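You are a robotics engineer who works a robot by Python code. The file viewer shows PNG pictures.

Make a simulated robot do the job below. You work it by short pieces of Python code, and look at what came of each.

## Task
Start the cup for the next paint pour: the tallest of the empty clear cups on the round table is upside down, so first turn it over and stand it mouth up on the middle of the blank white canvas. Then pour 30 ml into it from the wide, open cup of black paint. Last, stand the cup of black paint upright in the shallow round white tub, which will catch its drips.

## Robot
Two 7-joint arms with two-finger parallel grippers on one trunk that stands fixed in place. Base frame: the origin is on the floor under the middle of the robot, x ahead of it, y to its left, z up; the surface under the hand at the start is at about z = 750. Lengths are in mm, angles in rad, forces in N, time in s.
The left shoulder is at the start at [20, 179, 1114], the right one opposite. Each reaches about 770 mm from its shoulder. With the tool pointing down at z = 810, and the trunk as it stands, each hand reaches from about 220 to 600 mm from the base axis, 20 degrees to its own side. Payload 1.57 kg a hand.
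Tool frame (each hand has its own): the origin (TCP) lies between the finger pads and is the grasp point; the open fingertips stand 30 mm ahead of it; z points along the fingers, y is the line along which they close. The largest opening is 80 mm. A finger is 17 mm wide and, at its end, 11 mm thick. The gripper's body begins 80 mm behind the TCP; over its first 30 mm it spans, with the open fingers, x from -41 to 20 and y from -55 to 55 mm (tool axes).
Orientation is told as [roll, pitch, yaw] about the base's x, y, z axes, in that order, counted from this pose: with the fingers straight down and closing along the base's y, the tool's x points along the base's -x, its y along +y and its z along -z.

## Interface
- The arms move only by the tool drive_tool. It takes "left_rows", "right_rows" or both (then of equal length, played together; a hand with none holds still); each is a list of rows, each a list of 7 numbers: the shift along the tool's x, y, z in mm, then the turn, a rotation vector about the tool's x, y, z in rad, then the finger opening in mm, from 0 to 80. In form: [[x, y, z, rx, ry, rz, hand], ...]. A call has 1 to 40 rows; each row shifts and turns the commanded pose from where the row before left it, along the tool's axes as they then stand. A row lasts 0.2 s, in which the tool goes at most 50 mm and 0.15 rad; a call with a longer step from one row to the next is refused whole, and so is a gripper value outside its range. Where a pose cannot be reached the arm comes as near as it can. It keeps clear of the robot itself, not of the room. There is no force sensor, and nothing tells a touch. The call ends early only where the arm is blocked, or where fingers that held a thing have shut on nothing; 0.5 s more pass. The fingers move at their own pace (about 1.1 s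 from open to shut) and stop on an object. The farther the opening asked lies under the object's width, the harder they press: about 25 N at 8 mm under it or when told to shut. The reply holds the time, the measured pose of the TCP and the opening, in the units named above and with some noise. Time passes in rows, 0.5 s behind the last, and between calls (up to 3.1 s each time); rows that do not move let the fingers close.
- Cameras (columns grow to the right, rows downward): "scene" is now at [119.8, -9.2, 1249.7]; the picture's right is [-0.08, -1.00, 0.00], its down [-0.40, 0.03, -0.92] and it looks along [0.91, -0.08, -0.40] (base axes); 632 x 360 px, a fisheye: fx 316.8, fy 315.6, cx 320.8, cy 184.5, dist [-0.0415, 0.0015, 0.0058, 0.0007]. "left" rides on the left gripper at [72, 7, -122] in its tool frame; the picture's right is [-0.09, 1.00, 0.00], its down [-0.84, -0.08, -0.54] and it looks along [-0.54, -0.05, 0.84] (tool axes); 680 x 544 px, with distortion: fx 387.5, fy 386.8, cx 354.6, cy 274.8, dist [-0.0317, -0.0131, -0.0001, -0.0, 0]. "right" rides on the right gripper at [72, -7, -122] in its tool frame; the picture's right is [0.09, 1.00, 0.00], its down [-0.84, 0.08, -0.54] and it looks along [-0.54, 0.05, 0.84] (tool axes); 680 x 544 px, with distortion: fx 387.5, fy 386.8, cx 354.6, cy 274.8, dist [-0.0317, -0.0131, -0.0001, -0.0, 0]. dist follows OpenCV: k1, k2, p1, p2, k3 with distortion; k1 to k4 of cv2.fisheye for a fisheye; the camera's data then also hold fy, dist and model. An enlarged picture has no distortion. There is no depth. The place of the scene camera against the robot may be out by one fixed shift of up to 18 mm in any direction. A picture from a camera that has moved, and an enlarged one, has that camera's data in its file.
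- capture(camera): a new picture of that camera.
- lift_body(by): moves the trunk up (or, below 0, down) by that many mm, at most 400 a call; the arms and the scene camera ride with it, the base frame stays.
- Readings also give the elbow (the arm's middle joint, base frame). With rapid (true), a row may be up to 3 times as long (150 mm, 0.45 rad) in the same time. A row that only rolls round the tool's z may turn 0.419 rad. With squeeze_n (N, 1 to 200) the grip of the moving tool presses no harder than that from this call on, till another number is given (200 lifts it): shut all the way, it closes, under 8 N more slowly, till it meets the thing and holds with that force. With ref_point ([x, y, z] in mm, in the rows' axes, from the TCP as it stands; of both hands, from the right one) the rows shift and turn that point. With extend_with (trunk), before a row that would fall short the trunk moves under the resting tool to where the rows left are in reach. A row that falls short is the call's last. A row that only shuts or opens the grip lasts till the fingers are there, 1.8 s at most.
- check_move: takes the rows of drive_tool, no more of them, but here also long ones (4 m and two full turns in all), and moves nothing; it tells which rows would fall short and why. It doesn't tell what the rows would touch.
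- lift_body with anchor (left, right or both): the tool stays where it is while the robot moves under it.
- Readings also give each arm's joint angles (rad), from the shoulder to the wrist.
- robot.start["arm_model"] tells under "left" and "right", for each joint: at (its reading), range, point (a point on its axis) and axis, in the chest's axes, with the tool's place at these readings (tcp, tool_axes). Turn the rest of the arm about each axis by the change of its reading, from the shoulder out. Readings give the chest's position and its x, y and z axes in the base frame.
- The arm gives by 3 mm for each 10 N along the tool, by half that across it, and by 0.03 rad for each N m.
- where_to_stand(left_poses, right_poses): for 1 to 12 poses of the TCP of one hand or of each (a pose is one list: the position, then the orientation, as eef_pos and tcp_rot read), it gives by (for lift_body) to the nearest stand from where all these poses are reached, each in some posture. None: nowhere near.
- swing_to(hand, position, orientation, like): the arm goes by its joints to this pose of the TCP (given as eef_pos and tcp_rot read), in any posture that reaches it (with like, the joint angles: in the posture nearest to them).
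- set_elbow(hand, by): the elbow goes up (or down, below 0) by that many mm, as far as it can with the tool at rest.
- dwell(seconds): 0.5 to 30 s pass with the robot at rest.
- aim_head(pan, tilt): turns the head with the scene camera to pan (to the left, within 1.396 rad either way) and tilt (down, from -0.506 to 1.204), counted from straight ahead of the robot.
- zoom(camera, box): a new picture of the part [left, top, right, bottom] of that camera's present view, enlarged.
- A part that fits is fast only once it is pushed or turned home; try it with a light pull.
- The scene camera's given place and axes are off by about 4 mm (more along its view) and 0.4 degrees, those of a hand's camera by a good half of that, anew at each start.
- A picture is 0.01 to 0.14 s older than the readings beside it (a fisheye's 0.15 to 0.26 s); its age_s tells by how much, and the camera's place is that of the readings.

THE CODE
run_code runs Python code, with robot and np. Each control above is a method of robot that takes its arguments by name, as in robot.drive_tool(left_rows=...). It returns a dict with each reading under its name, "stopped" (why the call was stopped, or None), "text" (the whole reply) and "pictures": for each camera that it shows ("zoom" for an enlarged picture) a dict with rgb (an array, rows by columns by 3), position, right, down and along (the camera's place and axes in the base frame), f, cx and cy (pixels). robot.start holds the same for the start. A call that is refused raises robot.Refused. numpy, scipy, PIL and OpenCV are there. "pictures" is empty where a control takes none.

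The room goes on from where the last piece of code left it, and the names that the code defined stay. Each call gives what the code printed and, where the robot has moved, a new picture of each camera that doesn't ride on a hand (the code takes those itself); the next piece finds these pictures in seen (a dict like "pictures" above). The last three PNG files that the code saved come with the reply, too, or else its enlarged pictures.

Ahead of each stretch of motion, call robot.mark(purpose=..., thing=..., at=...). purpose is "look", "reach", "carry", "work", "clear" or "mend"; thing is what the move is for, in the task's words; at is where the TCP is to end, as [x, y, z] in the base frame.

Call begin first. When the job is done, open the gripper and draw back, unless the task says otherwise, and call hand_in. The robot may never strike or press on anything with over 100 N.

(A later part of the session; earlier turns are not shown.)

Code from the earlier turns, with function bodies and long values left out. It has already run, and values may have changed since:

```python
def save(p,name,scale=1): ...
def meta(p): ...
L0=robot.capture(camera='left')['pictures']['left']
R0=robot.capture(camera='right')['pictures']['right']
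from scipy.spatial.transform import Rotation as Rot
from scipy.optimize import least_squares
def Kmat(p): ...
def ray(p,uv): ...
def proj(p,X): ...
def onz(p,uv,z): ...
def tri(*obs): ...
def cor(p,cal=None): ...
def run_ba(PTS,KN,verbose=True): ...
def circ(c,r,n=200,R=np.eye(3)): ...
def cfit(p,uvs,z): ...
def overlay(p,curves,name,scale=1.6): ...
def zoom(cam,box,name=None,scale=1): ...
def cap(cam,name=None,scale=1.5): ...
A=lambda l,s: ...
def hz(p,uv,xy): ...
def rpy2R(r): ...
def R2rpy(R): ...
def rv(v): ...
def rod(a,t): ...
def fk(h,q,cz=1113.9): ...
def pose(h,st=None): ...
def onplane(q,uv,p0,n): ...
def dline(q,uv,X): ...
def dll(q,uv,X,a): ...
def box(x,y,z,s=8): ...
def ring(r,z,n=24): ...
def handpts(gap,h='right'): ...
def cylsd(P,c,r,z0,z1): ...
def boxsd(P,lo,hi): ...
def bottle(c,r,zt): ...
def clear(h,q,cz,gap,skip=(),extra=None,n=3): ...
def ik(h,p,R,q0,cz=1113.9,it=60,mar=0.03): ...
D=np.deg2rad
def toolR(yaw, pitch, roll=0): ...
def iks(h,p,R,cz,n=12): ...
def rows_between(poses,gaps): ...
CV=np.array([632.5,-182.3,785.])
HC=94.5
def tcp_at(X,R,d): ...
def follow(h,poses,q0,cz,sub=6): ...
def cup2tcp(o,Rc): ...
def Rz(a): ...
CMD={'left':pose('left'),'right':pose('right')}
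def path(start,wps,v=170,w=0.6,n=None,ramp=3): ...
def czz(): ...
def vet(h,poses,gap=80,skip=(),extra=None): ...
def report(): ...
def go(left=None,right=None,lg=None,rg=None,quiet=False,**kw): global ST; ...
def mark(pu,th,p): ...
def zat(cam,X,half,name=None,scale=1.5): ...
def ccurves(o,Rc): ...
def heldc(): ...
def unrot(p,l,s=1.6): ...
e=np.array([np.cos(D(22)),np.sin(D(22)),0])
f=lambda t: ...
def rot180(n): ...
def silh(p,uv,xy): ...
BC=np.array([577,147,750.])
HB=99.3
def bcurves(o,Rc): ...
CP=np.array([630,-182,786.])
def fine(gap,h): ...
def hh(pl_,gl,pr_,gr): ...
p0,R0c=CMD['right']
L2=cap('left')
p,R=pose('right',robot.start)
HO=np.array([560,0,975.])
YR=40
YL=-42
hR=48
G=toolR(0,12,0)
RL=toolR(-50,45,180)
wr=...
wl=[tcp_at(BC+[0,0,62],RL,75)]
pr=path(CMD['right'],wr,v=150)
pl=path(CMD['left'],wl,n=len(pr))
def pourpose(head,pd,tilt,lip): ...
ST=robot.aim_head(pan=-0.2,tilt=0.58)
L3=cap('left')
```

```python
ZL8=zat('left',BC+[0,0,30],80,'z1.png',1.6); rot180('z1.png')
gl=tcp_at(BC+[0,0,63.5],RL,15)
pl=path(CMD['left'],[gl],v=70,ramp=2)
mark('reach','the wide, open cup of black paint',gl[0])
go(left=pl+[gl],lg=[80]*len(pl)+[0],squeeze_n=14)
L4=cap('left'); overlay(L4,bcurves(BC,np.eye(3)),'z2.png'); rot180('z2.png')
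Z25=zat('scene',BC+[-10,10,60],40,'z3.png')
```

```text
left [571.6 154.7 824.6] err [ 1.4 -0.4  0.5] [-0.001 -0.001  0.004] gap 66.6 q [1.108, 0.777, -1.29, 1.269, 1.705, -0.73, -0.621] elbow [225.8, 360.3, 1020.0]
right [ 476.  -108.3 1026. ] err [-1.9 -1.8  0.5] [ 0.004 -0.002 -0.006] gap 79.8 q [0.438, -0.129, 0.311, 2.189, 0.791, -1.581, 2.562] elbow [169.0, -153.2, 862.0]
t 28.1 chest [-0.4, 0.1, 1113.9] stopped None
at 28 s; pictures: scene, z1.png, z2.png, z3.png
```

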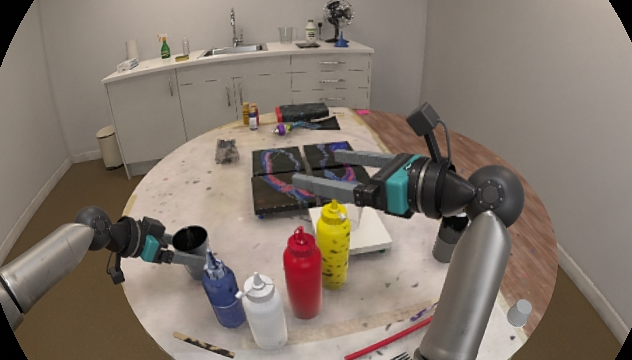

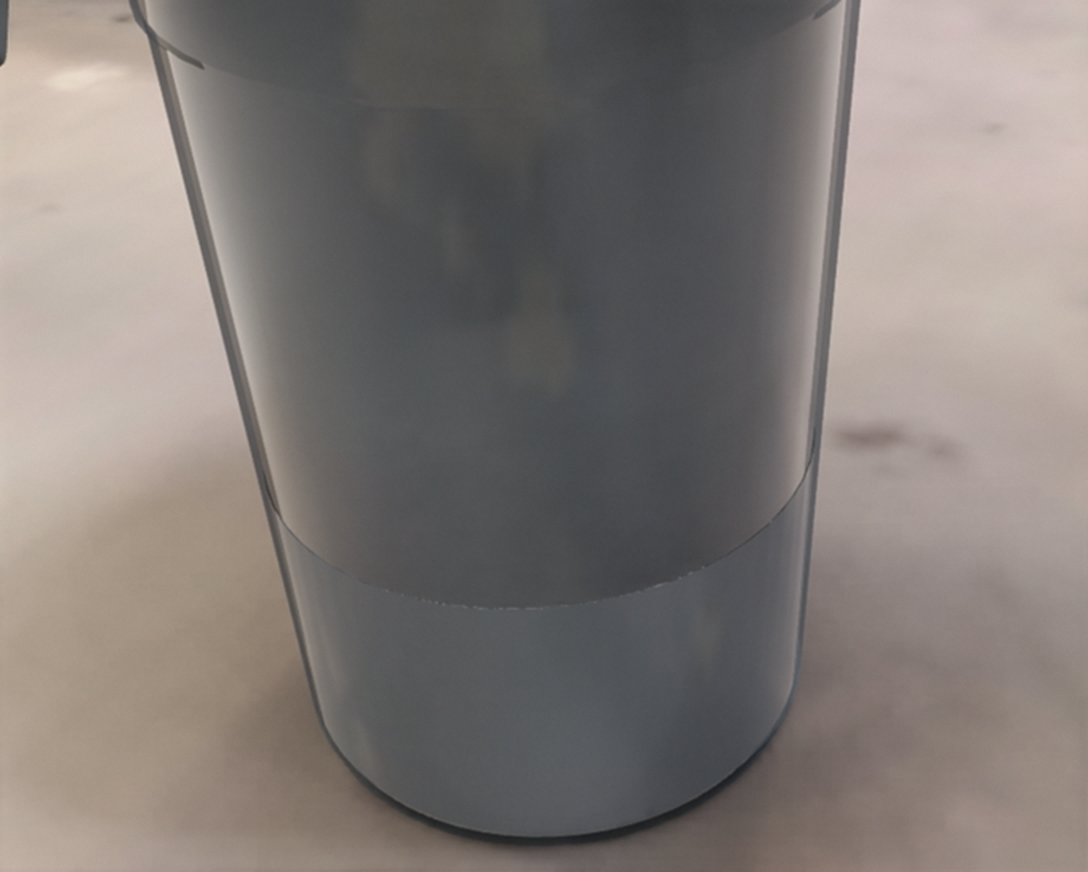

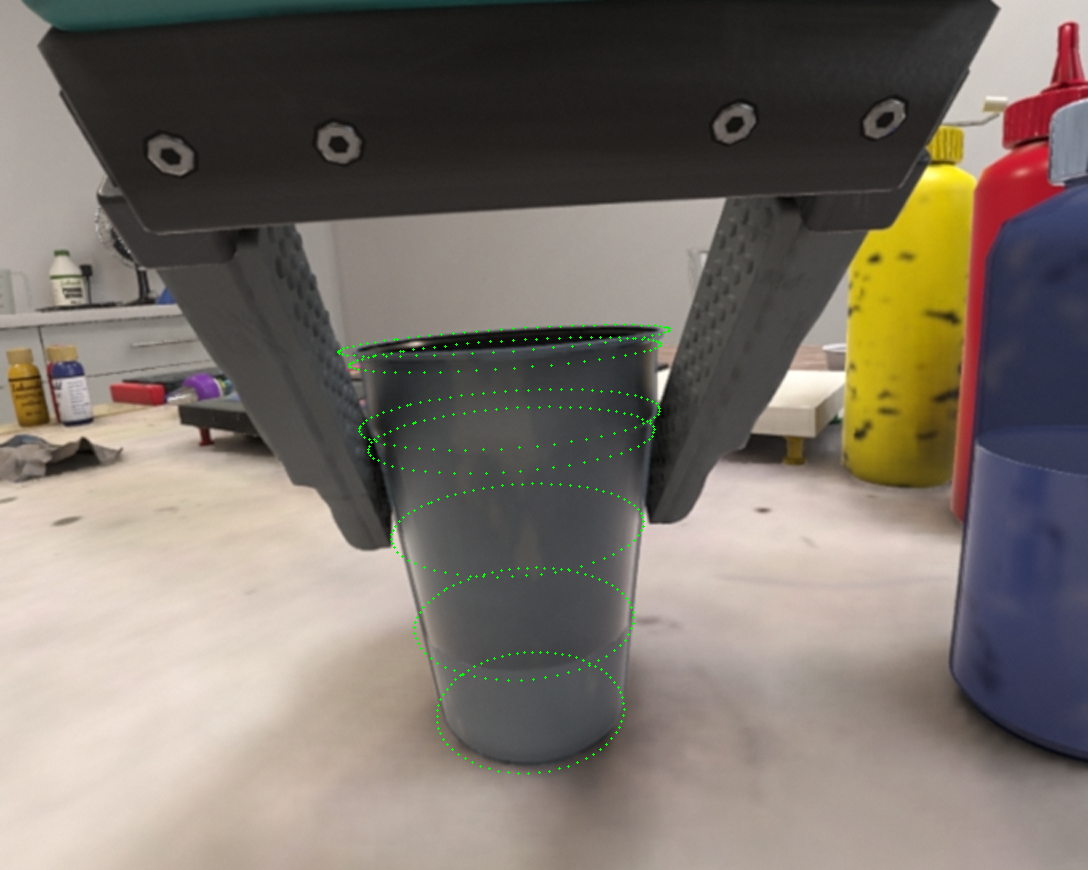

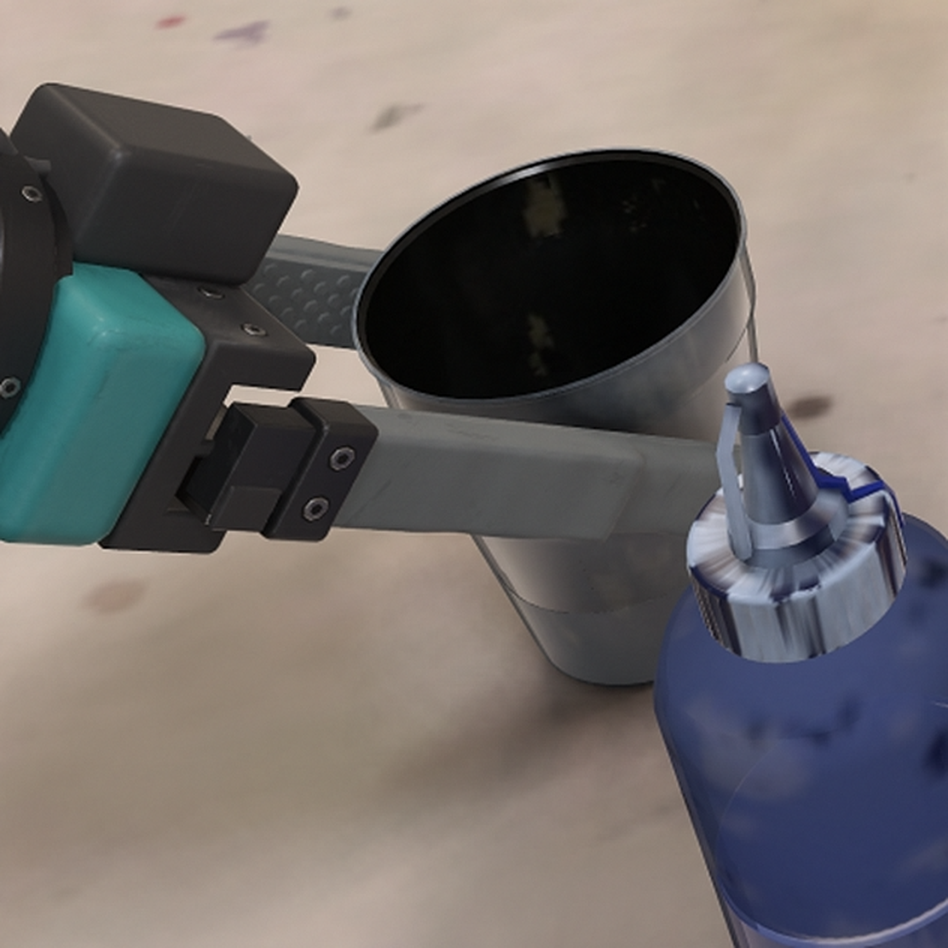

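```python
pg,Rg=pose('left'); BTL=(Rg.T@(BC-pg),Rg.T)
ZR3=zat('right',BC+[0,0,85],45,'z1.png')
R5=cap('right','z2.png'); print(meta(R5))
```

```text
{'position': array([ 393.2, -168.8, 1121.4]), 'right': array([ 0.65 , -0.755,  0.088]), 'down': array([-0.49 , -0.505, -0.71 ]), 'along': array([ 0.58 ,  0.418, -0.699]), 'f': 387.5, 'cx': 354.6, 'cy': 274.8, 'fy': 386.8, 'dist': array([-0.032, -0.013, -0.   , -0.   ,  0.   ]), 'model': 'radial', 'age_s': 0.021, 'cam': 'right'}
at 28 s; pictures: z1.png, z2.png
```

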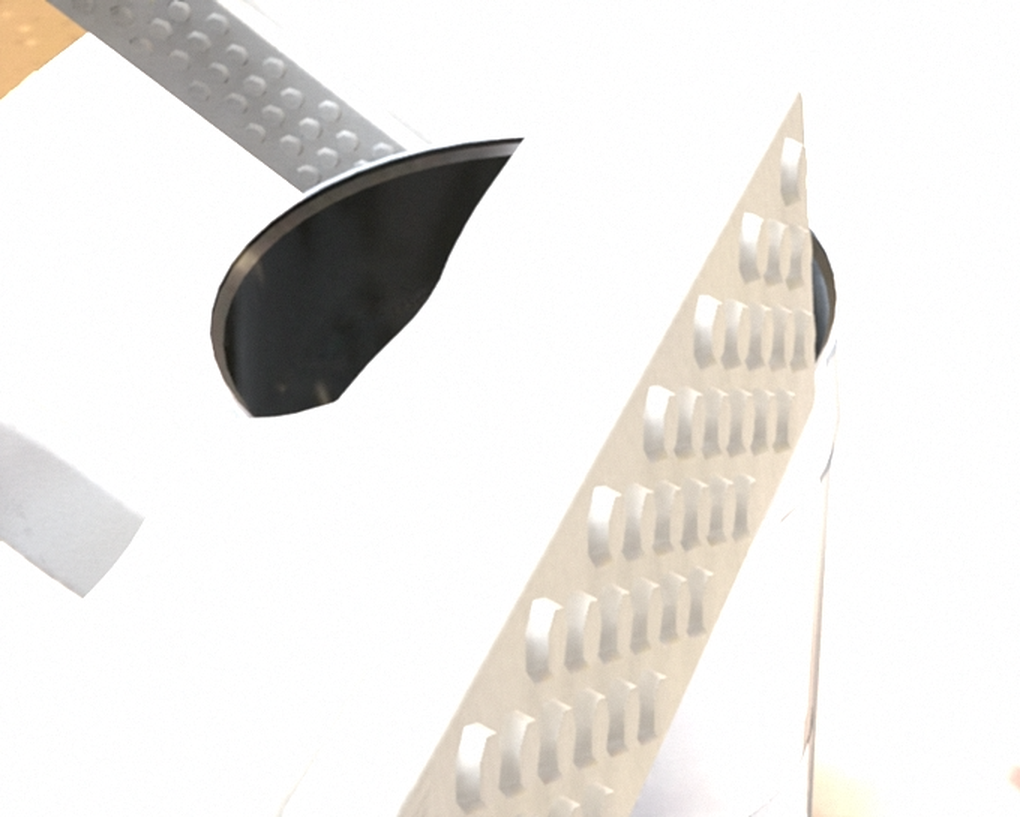

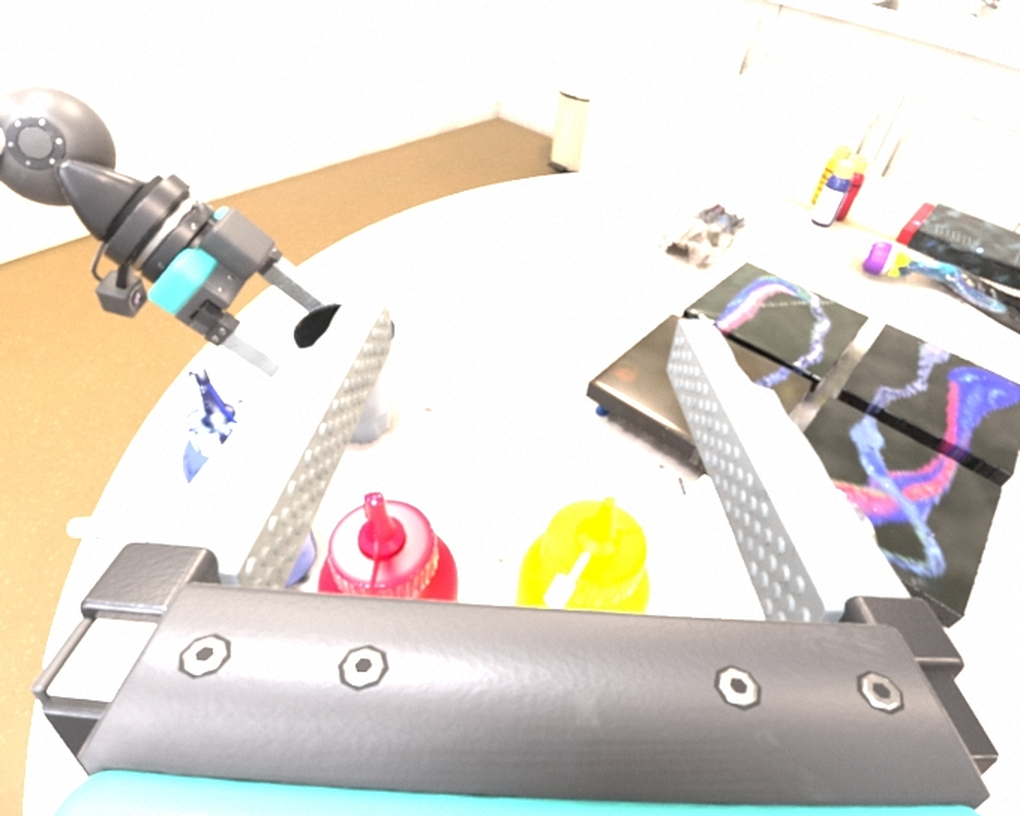

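```python
def ltcp(o,yaw): return tcp_at(np.array(o,float)+[0,0,63.5],toolR(yaw,45,180),15)
pl=path(CMD['left'],[ltcp(BC+[0,-2,50],-50),ltcp([573,105,925],-47),ltcp(HO,YL)],v=140,ramp=4)
gr=cup2tcp(HO,Rz(YR)); eR=toolR(YR,0)[:,2]
pr=path(CMD['right'],[(gr[0]-70*eR,gr[1])],n=len(pl))
vet('left',pl,68,('bcup',('held','table')),np.vstack(bcurves(*BTL))[::8]); vet('right',pr,80,('bcup',))
print([hh(a_,68,b_,80) for a_,b_ in list(zip(pl,pr))[-6:]])
mark('carry','the wide, open cup of black paint',pl[-1][0])
go(left=pl,right=pr)
def heldL():
    p,R=pose('left'); return p+R@BTL[0],R@BTL[1]
print(heldL())
L5=cap('left'); overlay(L5,bcurves(*heldL()),'z1.png'); rot180('z1.png')
R6=cap('right'); overlay(R6,bcurves(*heldL()),'z2.png')
Z26=zat('scene',HO+[-30,0,70],70,'z3.png')
```

```text
left 14 rows; max step 27.5 0.023 ikerr 0.1 q [ 1.61  0.57 -1.34  1.57  1.38 -1.06  0.31] [((53.7, 0), ('fing', 'table')), ((56.4, 3), ('fing', 'blue')), ((64.5, 0), ('body', 'blue')), ((70.5, 1), ('held', 'blue')), ((80.4, 13), ('held', 'red'))]
   every row is in reach
right 14 rows; max step 4.8 0.0 ikerr 0.1 q [ 0.45 -0.22  0.17  2.12  0.63 -1.49  2.56] [((56.0, 0), ('fing', 'yellow')), ((59.0, 0), ('fing', 'red')), ((66.8, 13), ('body', 'red')), ((68.3, 13), ('body', 'yellow')), ((76.4, 0), ('elbow', 'table'))]
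   every row is in reach
[86.0, 61.9, 38.3, 25.5, 27.6, 20.2]
left [ 553.7    8.8 1048.2] err [ 1.6  1.7 -0.9] [-0.     0.001 -0.003] gap 66.0 q [1.625, 0.565, -1.361, 1.564, 1.393, -1.052, 0.307] elbow [278.6, 311.0, 1132.7]
right [ 495.8  -54.  1026.6] err [-1.6 -1.5  1.1] [ 0.004 -0.002 -0.006] gap 79.8 q [0.443, -0.164, 0.127, 2.129, 0.656, -1.447, 2.621] elbow [167.7, -133.0, 863.0]
t 31.4 chest [-0.3, 0.1, 1113.4] stopped None
(array([559.929,   1.947, 973.582]), array([[ 0.991, -0.133,  0.002],
       [ 0.133,  0.991, -0.001],
       [-0.002,  0.001,  1.   ]]))
at 31 s; pictures: scene, z1.png, z2.png, z3.png
```

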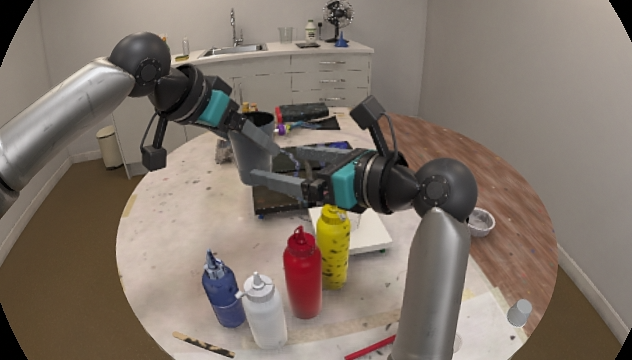

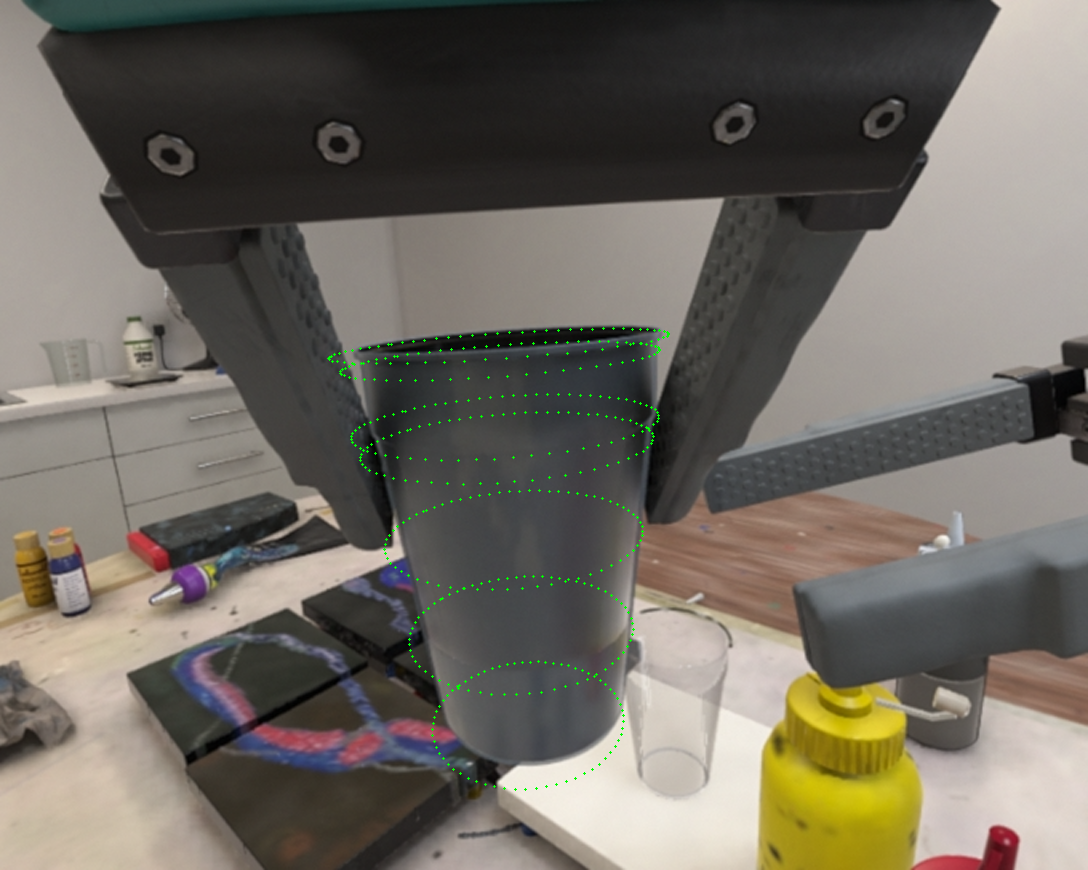

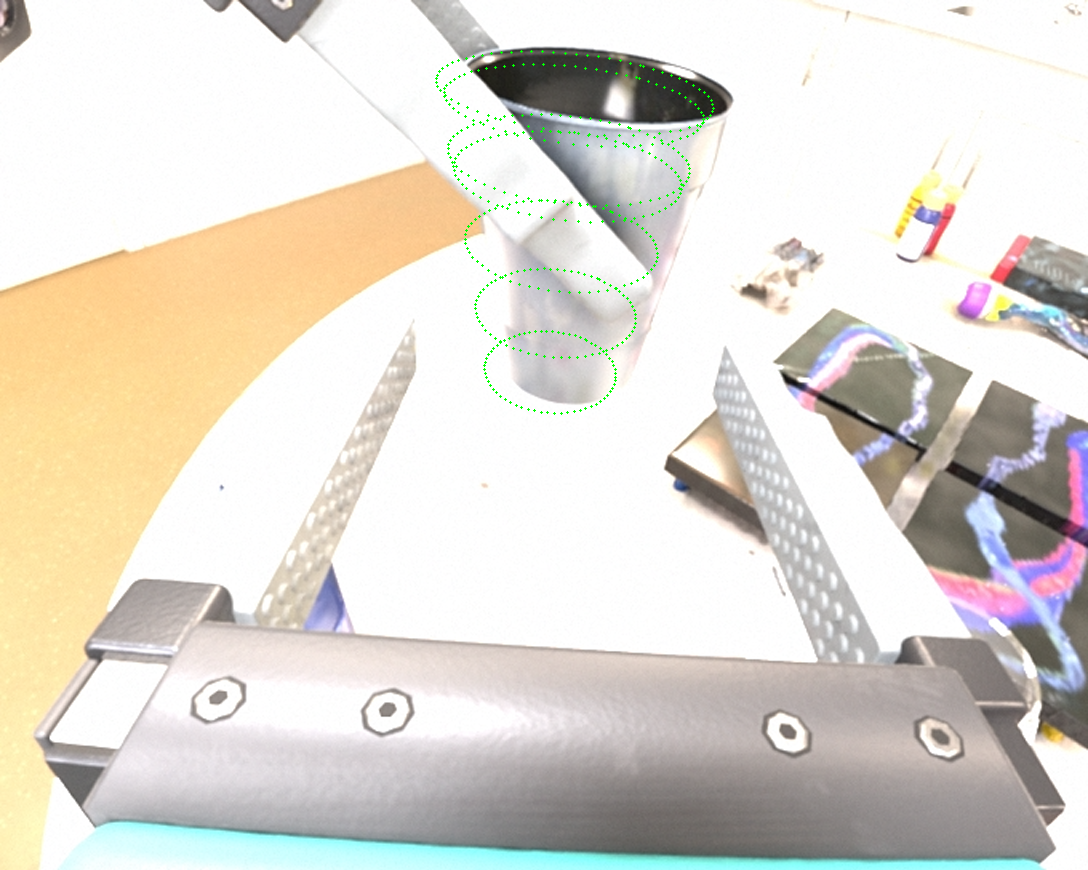

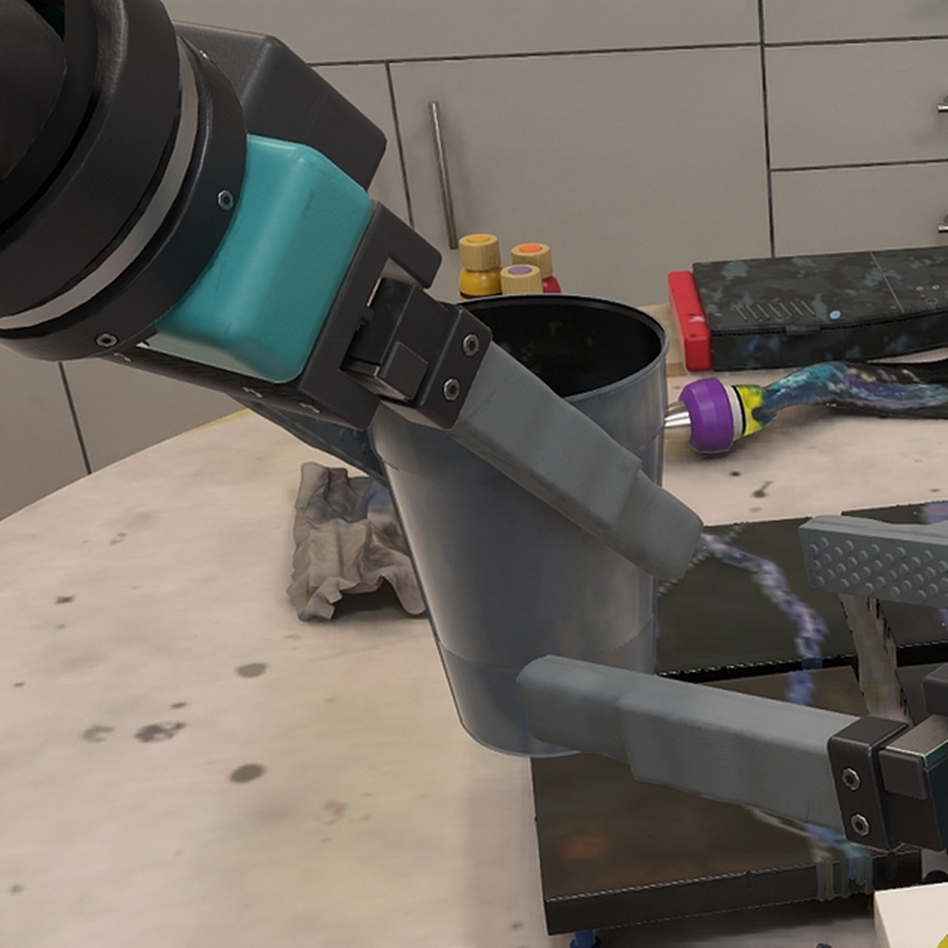

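```python
c=robot.capture(camera='left'); print(c['text'])
for p in (L0,L2,L4,L5): print(p['position'],p['along'])
ZL9=zat('left',HO+[0,0,52],160,'z1.png',1.6)
ZR4=zat('right',HO+[3,-3,58],125,'z2.png',1.6)
```

```text
taken
[ 327.5   -0.7 1207. ] [ 0.539 -0.05  -0.841]
[438.8 323.9 934.6] [ 0.604 -0.797 -0.019]
[486.8 265.1 860. ] [ 0.591 -0.778 -0.211]
[ 456.6  103.2 1084.6] [ 0.691 -0.691 -0.212]
at 31 s; pictures: z1.png, z2.png
```

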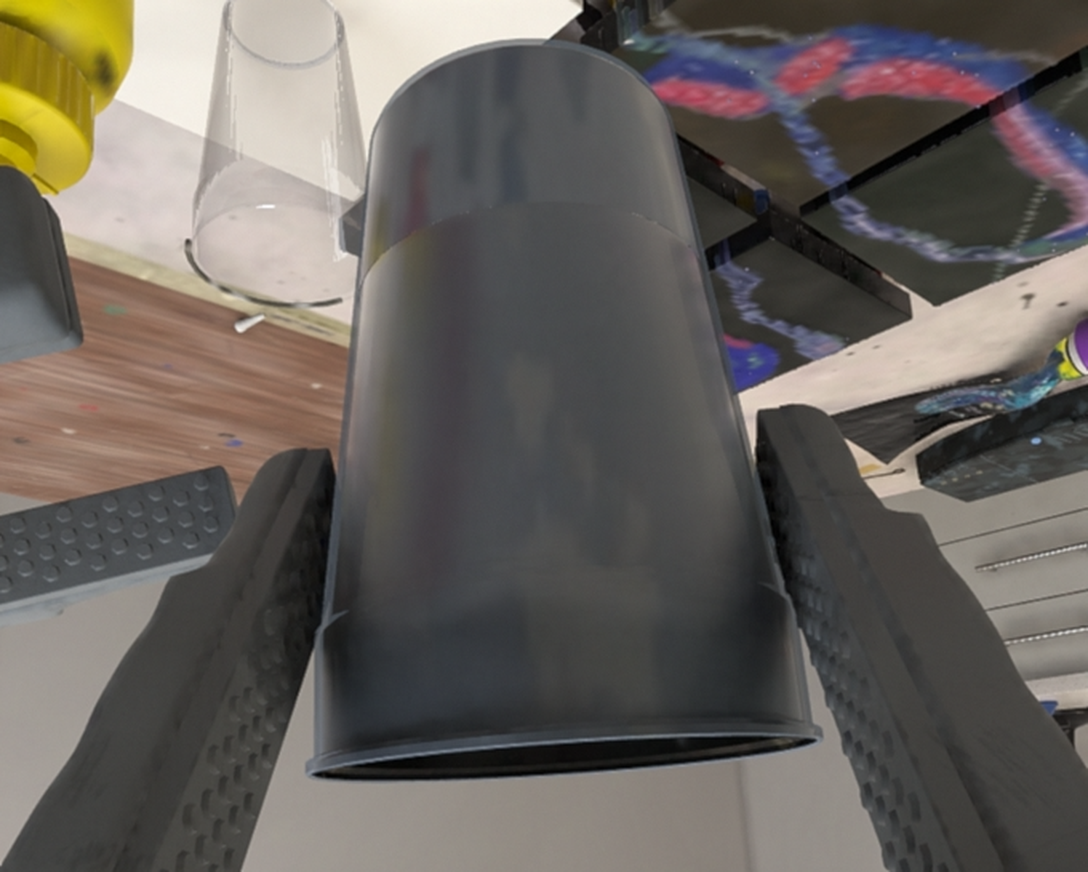

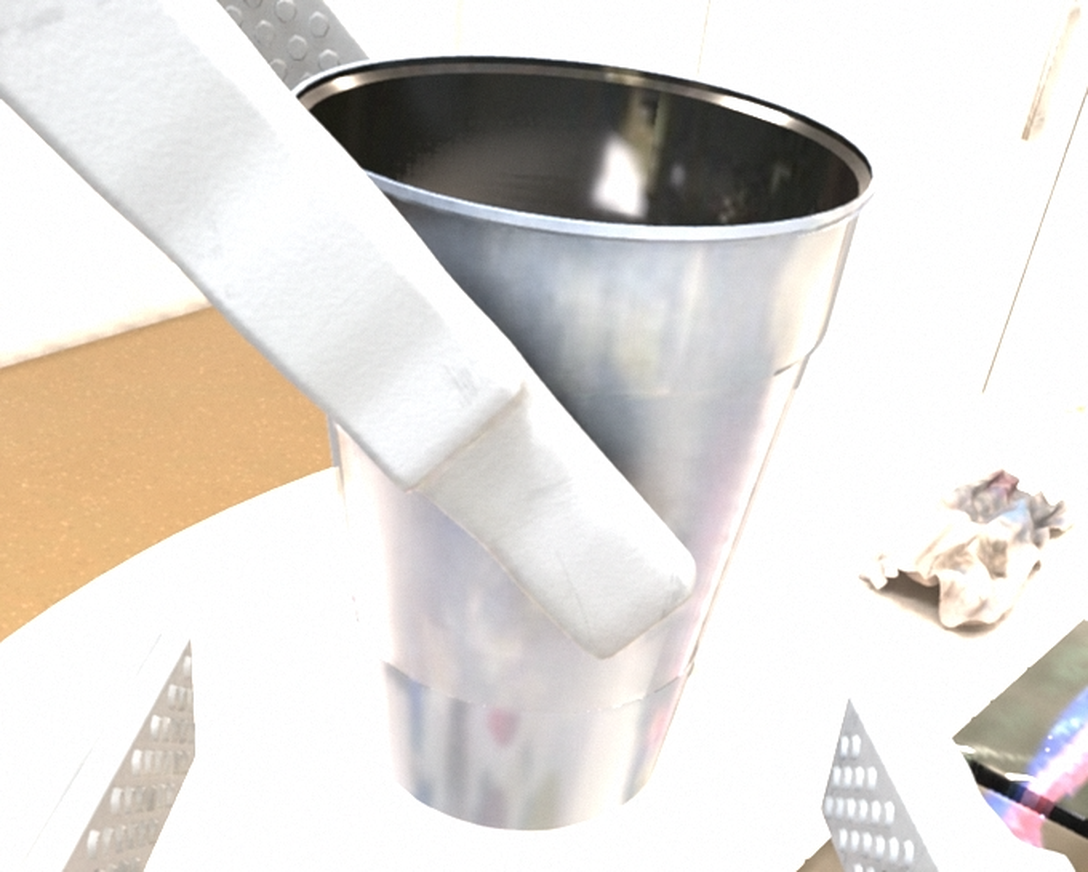

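```python
def camM(p): return np.stack([p['right'],p['down'],p['along']],1)
MNT={}
for h,P_ in (('left',L0),('right',R0)):
    p,R=pose(h,robot.start); MNT[h]=(R.T@(P_['position']-p),R.T@camM(P_)); print(MNT[h][0])
def tcp_from(pic):
    h=pic['cam'];R=Rot.from_matrix(camM(pic)@MNT[h][1].T).as_matrix(); return pic['position']-R@np.array([72,7 if h=='left' else -7,-122.]),R
for P_ in (L4,L5,ZL9,cap('left'),cap('left'),R6,ZR4,cap('right')): t=tcp_from(P_); print(P_['cam'],t[0].round(1),R2rpy(t[1]).round(3))
print(CMD['left'][0],CMD['right'][0])
def fitcup(obs,o0,R0_,free_r=False):
    # obs: (picture, points, height, radius)
    def res(x):
        Rc=rv(x[3:6])@R0_; o=o0+x[:3]; r=[]
        for p,uv,h,rad in obs:
            C=proj(cor(p),circ(o+Rc[:,2]*h,rad,120,Rc)); a,b=C[:-1],C[1:]
            for u in uv:
                t=np.clip(((u-a)*(b-a)).sum(1)/((b-a)**2).sum(1),0,1); r.append(np.linalg.norm(a+t[:,None]*(b-a)-u,axis=1).min()/p['f']*np.linalg.norm(o-p['position']))
        return np.r_[r,(x[3:6]@R0_[:,2])*10]
    s=least_squares(res,np.zeros(6),x_scale=[1,1,1,.02,.02,.02]); return o0+s.x[:3],rv(s.x[3:6])@R0_,np.sqrt(np.mean(s.fun**2))
oL=[(ZL9,A([(306,770),(400,781),(520,779),(680,765),(822,736),(700,734),(560,741),(420,754)],1.6),HB,38.2),(ZL9,A([(375,125),(410,80),(470,47),(530,39),(600,52),(650,88)],1.6),0.5,24),(ZL9,A([(366,272),(420,230),(500,206),(570,203),(640,216),(695,250)],1.6),28.5,28)]
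oR=[(ZR4,A([(296,88),(370,60),(480,55),(640,67),(780,103),(850,142),(873,180),(850,210),(760,232),(640,233),(500,216),(400,190)],1.6),HB,38.2),(ZR4,A([(400,787),(450,817),(530,829),(600,815),(645,783)],1.6),0.5,24),(ZR4,A([(386,662),(450,695),(540,711),(620,703),(688,673)],1.6),28.5,28)]
for ob in (oL,oR,oL+oR):
    o,Rc,e_=fitcup(ob,HO,np.eye(3)); print(o.round(1),Rc[:,2],(o+48*Rc[:,2]).round(1),e_)
```

```text
[  73.03     6.727 -122.827]
[  72.814   -6.975 -120.693]
left [569.8 155.6 824.8] [ 0.001 -0.786 -0.872]
left [ 553.7    6.1 1049.2] [ 0.004 -0.785 -0.738]
left [ 553.7    6.1 1049.2] [ 0.004 -0.785 -0.738]
left [ 553.7    6.1 1049.2] [ 0.004 -0.785 -0.738]
left [ 553.7    6.1 1049.2] [ 0.004 -0.785 -0.738]
right [ 498.6  -54.  1026.7] [-0.001  1.368 -2.45 ]
right [ 498.6  -54.  1026.7] [-0.001  1.368 -2.45 ]
right [ 498.6  -54.  1026.7] [-0.001  1.368 -2.45 ]
[ 552.118    7.097 1049.107] [ 497.385  -52.54  1025.495]
[562.2  -2.6 974.5] [ 0.003 -0.006  1.   ] [ 562.4   -2.9 1022.5] 0.2562097881898612
[564.3  -2.9 975.6] [0.    0.005 1.   ] [ 564.3   -2.7 1023.6] 0.4939324025248531
[563.   -2.5 975.2] [0.005 0.006 1.   ] [ 563.2   -2.2 1023.2] 0.9989234404845589
at 31 s; pictures: none, as the robot has not moved
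```

```python
HO2=np.array([563,-1.5,974.5])
gr=cup2tcp(HO2,Rz(YR))
pr=path(CMD['right'],[gr],v=70,ramp=2)
print([hh(CMD['left'],67,b_,80) for b_ in pr],hh(CMD['left'],67,gr,60),hh(CMD['left'],80,gr,60))
mark('reach','the wide, open cup of black paint',gr[0])
go(right=pr,rg=np.linspace(80,74,len(pr)))
L6=cap('left','z1.png'); rot180('z1.png')
R7=cap('right'); overlay(R7,bcurves(HO2,np.eye(3)),'z2.png'); print(tcp_from(R7)[0],gr[0])
Z27=zat('scene',HO+[-10,0,60],50,'z3.png')
```

```text
[19.0, 18.7, 18.8, 19.2, 19.7, 19.7, 18.6] 10.5 9.5
left [ 553.6    8.6 1048.1] err [ 1.5  1.5 -1. ] [ 0.002  0.001 -0.002] gap 66.0 q [1.623, 0.565, -1.361, 1.564, 1.393, -1.052, 0.307] elbow [278.6, 311.0, 1132.7]
right [ 553.2   -9.5 1026.4] err [-0.8 -0.5  1.4] [-0.002  0.002 -0.003] gap 75.6 q [0.567, -0.225, 0.058, 1.864, 0.557, -1.299, 2.58] elbow [199.6, -117.9, 890.6]
t 33.1 chest [-0.3, 0.1, 1113.4] stopped None
[ 555.166  -10.99  1025.685] [ 554.008   -9.045 1024.995]
at 33 s; pictures: scene, z1.png, z2.png, z3.png
```

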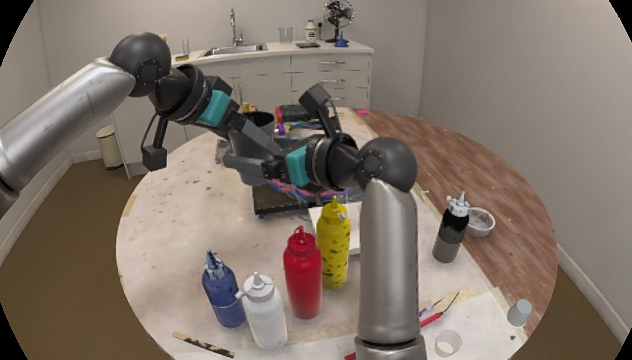

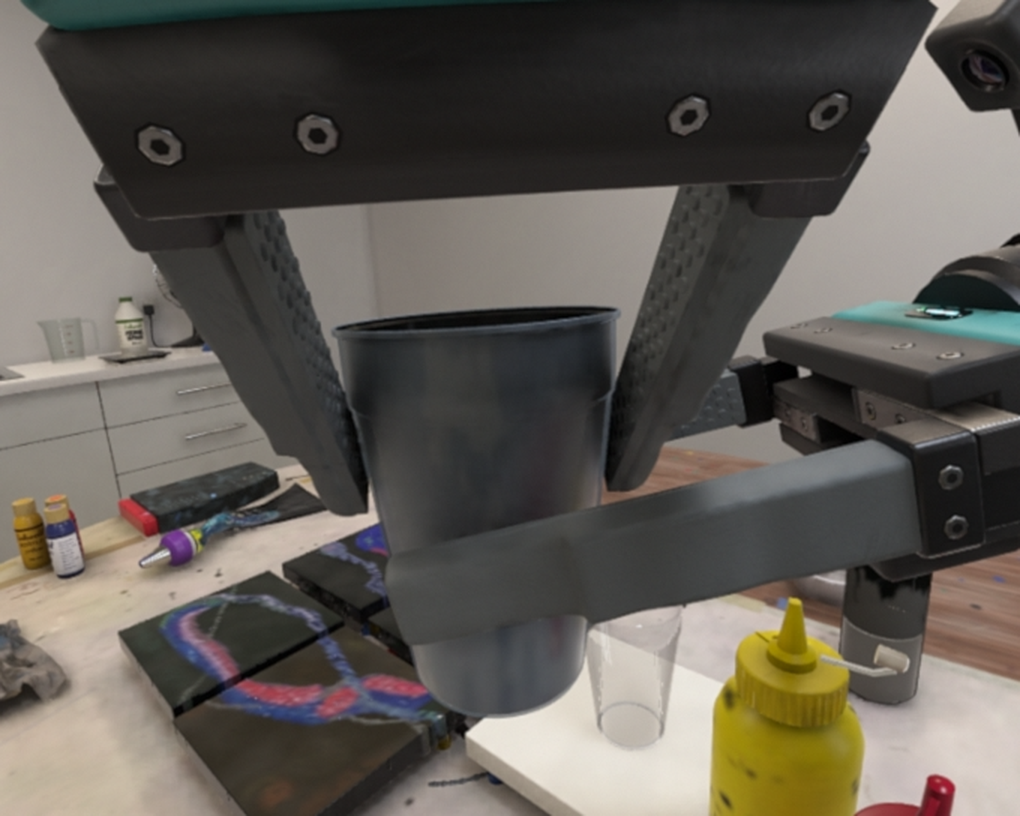

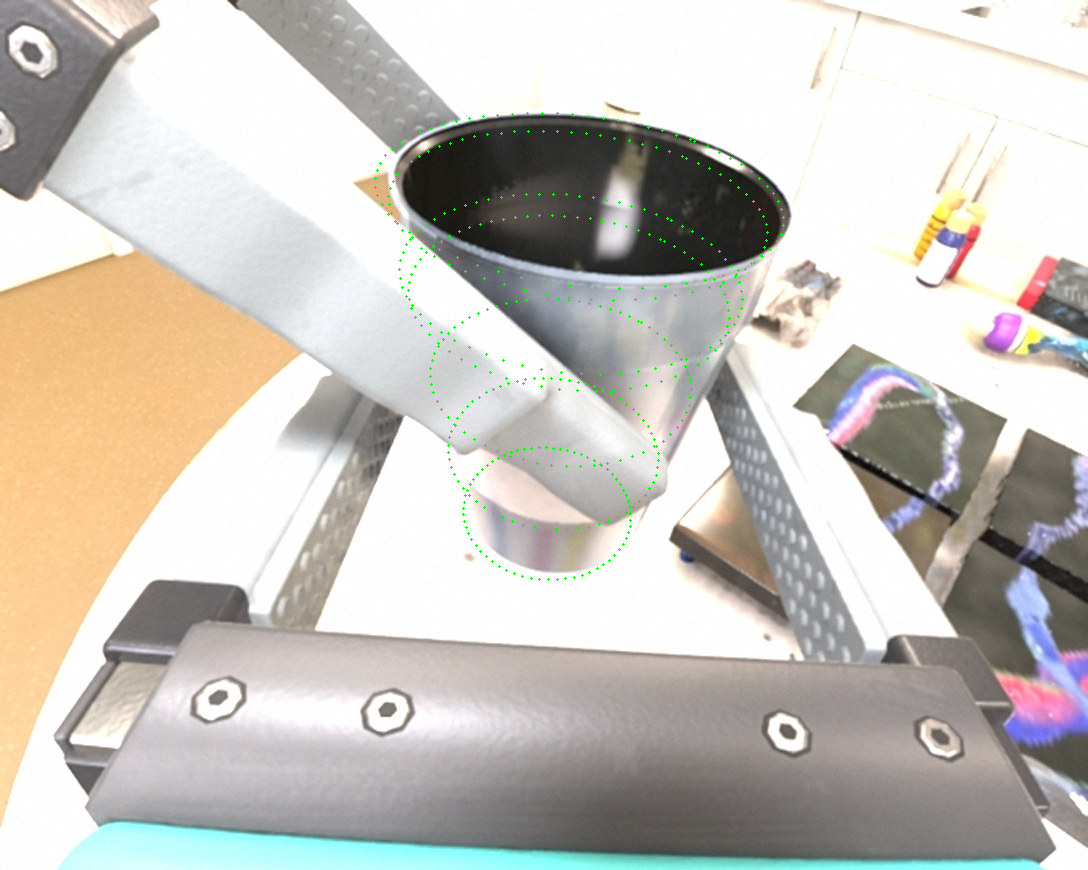

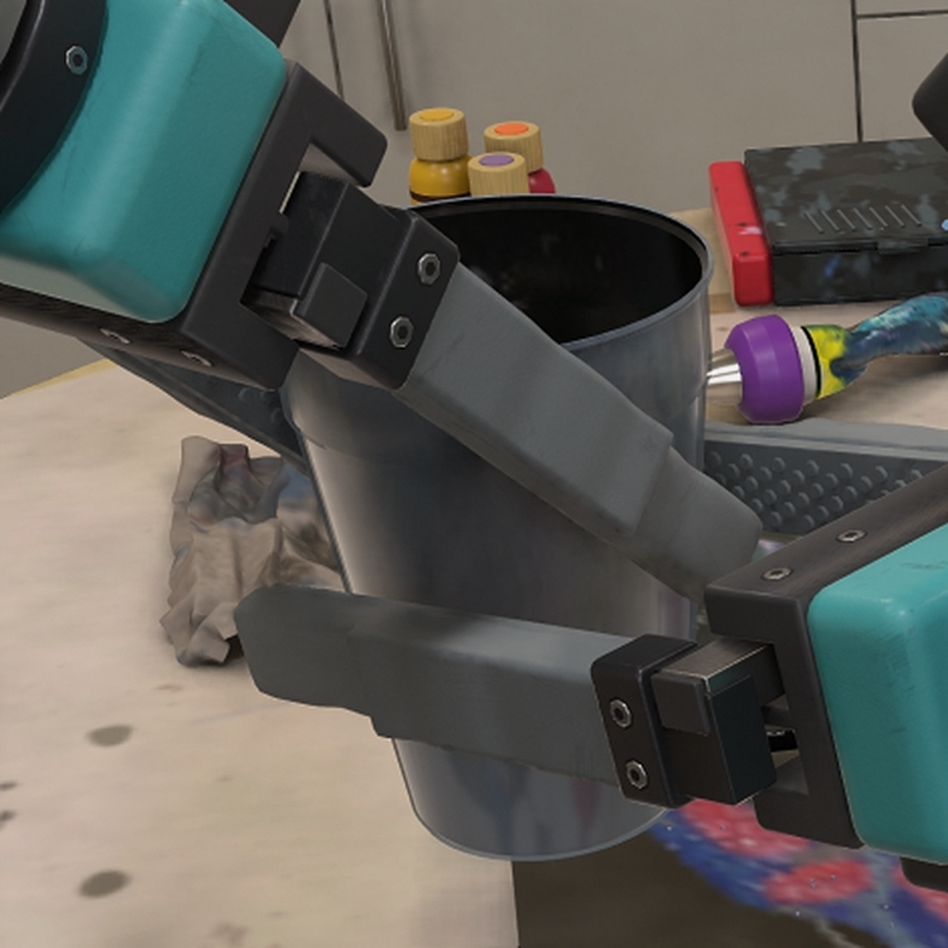

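```python
go(right=[CMD['right']],rg=0,squeeze_n=16)
assert 55<ST['right_finger_gap']<66
back=(CMD['left'][0]-85*toolR(YL,47)[:,2],CMD['left'][1])
print([hh((CMD['left'][0]+(back[0]-CMD['left'][0])*s,back[1]),80,CMD['right'],60) for s in (0,.2,.4,.6,.8,1)])
mark('clear','the wide, open cup of black paint',back[0])
go(left=[CMD['left']],lg=80)
L7=cap('left','z1.png'); rot180('z1.png')
R8=cap('right','z2.png')
```

```text
left [ 553.3    8.5 1048. ] err [ 1.2  1.4 -1.1] [ 0.     0.    -0.003] gap 66.0 q [1.623, 0.565, -1.361, 1.564, 1.395, -1.054, 0.305] elbow [278.6, 311.0, 1132.7]
right [ 553.    -9.4 1026.4] err [-1.  -0.4  1.4] [-0.002  0.002 -0.004] gap 62.6 q [0.567, -0.227, 0.056, 1.864, 0.555, -1.3, 2.58] elbow [198.2, -115.6, 886.2]
t 34.2 chest [-0.3, 0.1, 1113.4] stopped None
[9.5, 12.7, 13.3, 15.8, 27.1, 34.2]
left [ 553.3    5.7 1049.2] err [ 1.2 -1.4  0.1] [-0.001 -0.002  0.002] gap 80.2 q [1.625, 0.565, -1.361, 1.567, 1.389, -1.054, 0.314] elbow [279.0, 310.2, 1135.7]
right [ 552.9   -9.3 1026.2] err [-1.1 -0.3  1.2] [-0.001  0.002 -0.005] gap 61.8 q [0.567, -0.227, 0.056, 1.866, 0.555, -1.3, 2.581] elbow [196.5, -113.0, 888.4]
t 34.8 chest [-0.3, 0.1, 1113.4] stopped None
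at 35 s; pictures: scene, z1.png, z2.png
```

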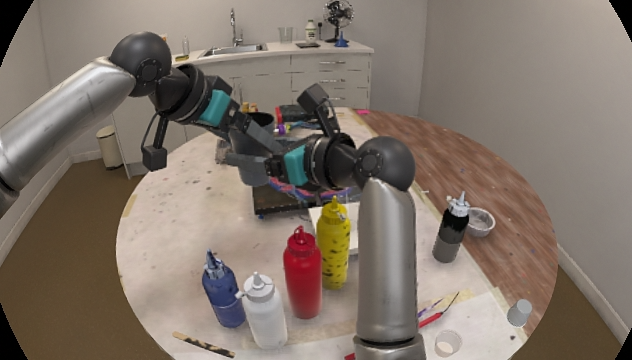

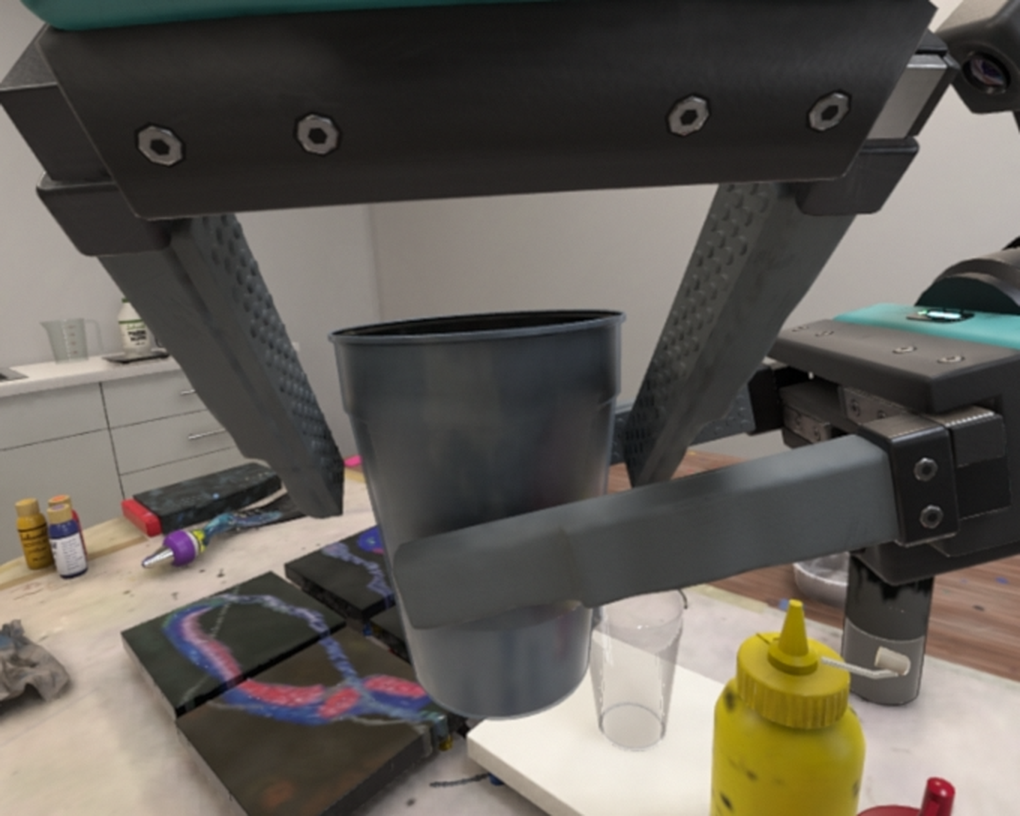

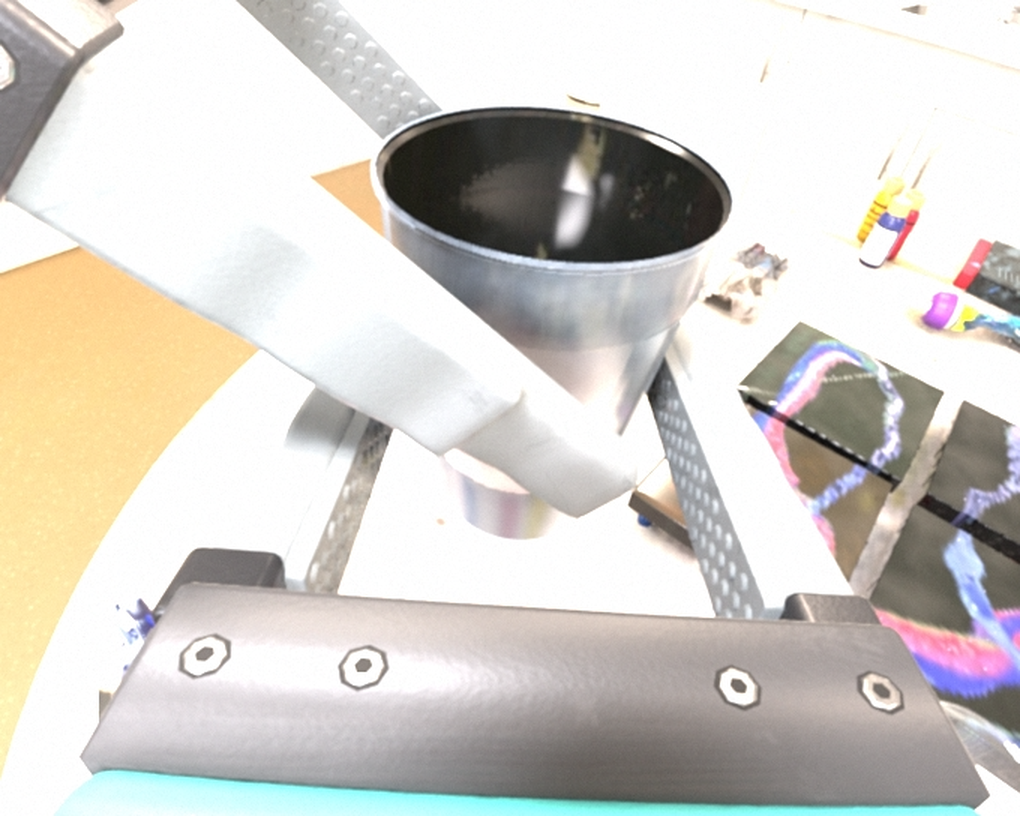

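```python
pl=path(CMD['left'],[back],v=110,ramp=2)
go(left=pl)
ZR5=zat('right',HO+[3,-3,70],135,'z1.png',1.6)
ZL10=zat('left',HO+[0,0,52],100,'z2.png',1.6)
L8=cap('left','z3.png'); rot180('z3.png')
```

```text
left [ 511.2   45.8 1112.1] err [ 2.2 -0.1  0.8] [-0.001 -0.003  0.004] gap 80.2 q [1.738, 0.716, -1.299, 1.723, 1.513, -1.178, 0.335] elbow [251.0, 348.9, 1162.0]
right [ 553.    -9.5 1026.1] err [-1.  -0.5  1.1] [-0.001  0.002 -0.003] gap 62.0 q [0.564, -0.227, 0.056, 1.864, 0.555, -1.299, 2.578] elbow [196.5, -113.0, 888.4]
t 36.3 chest [-0.2, 0.1, 1114.4] stopped None
at 36 s; pictures: scene, z1.png, z2.png, z3.png
```

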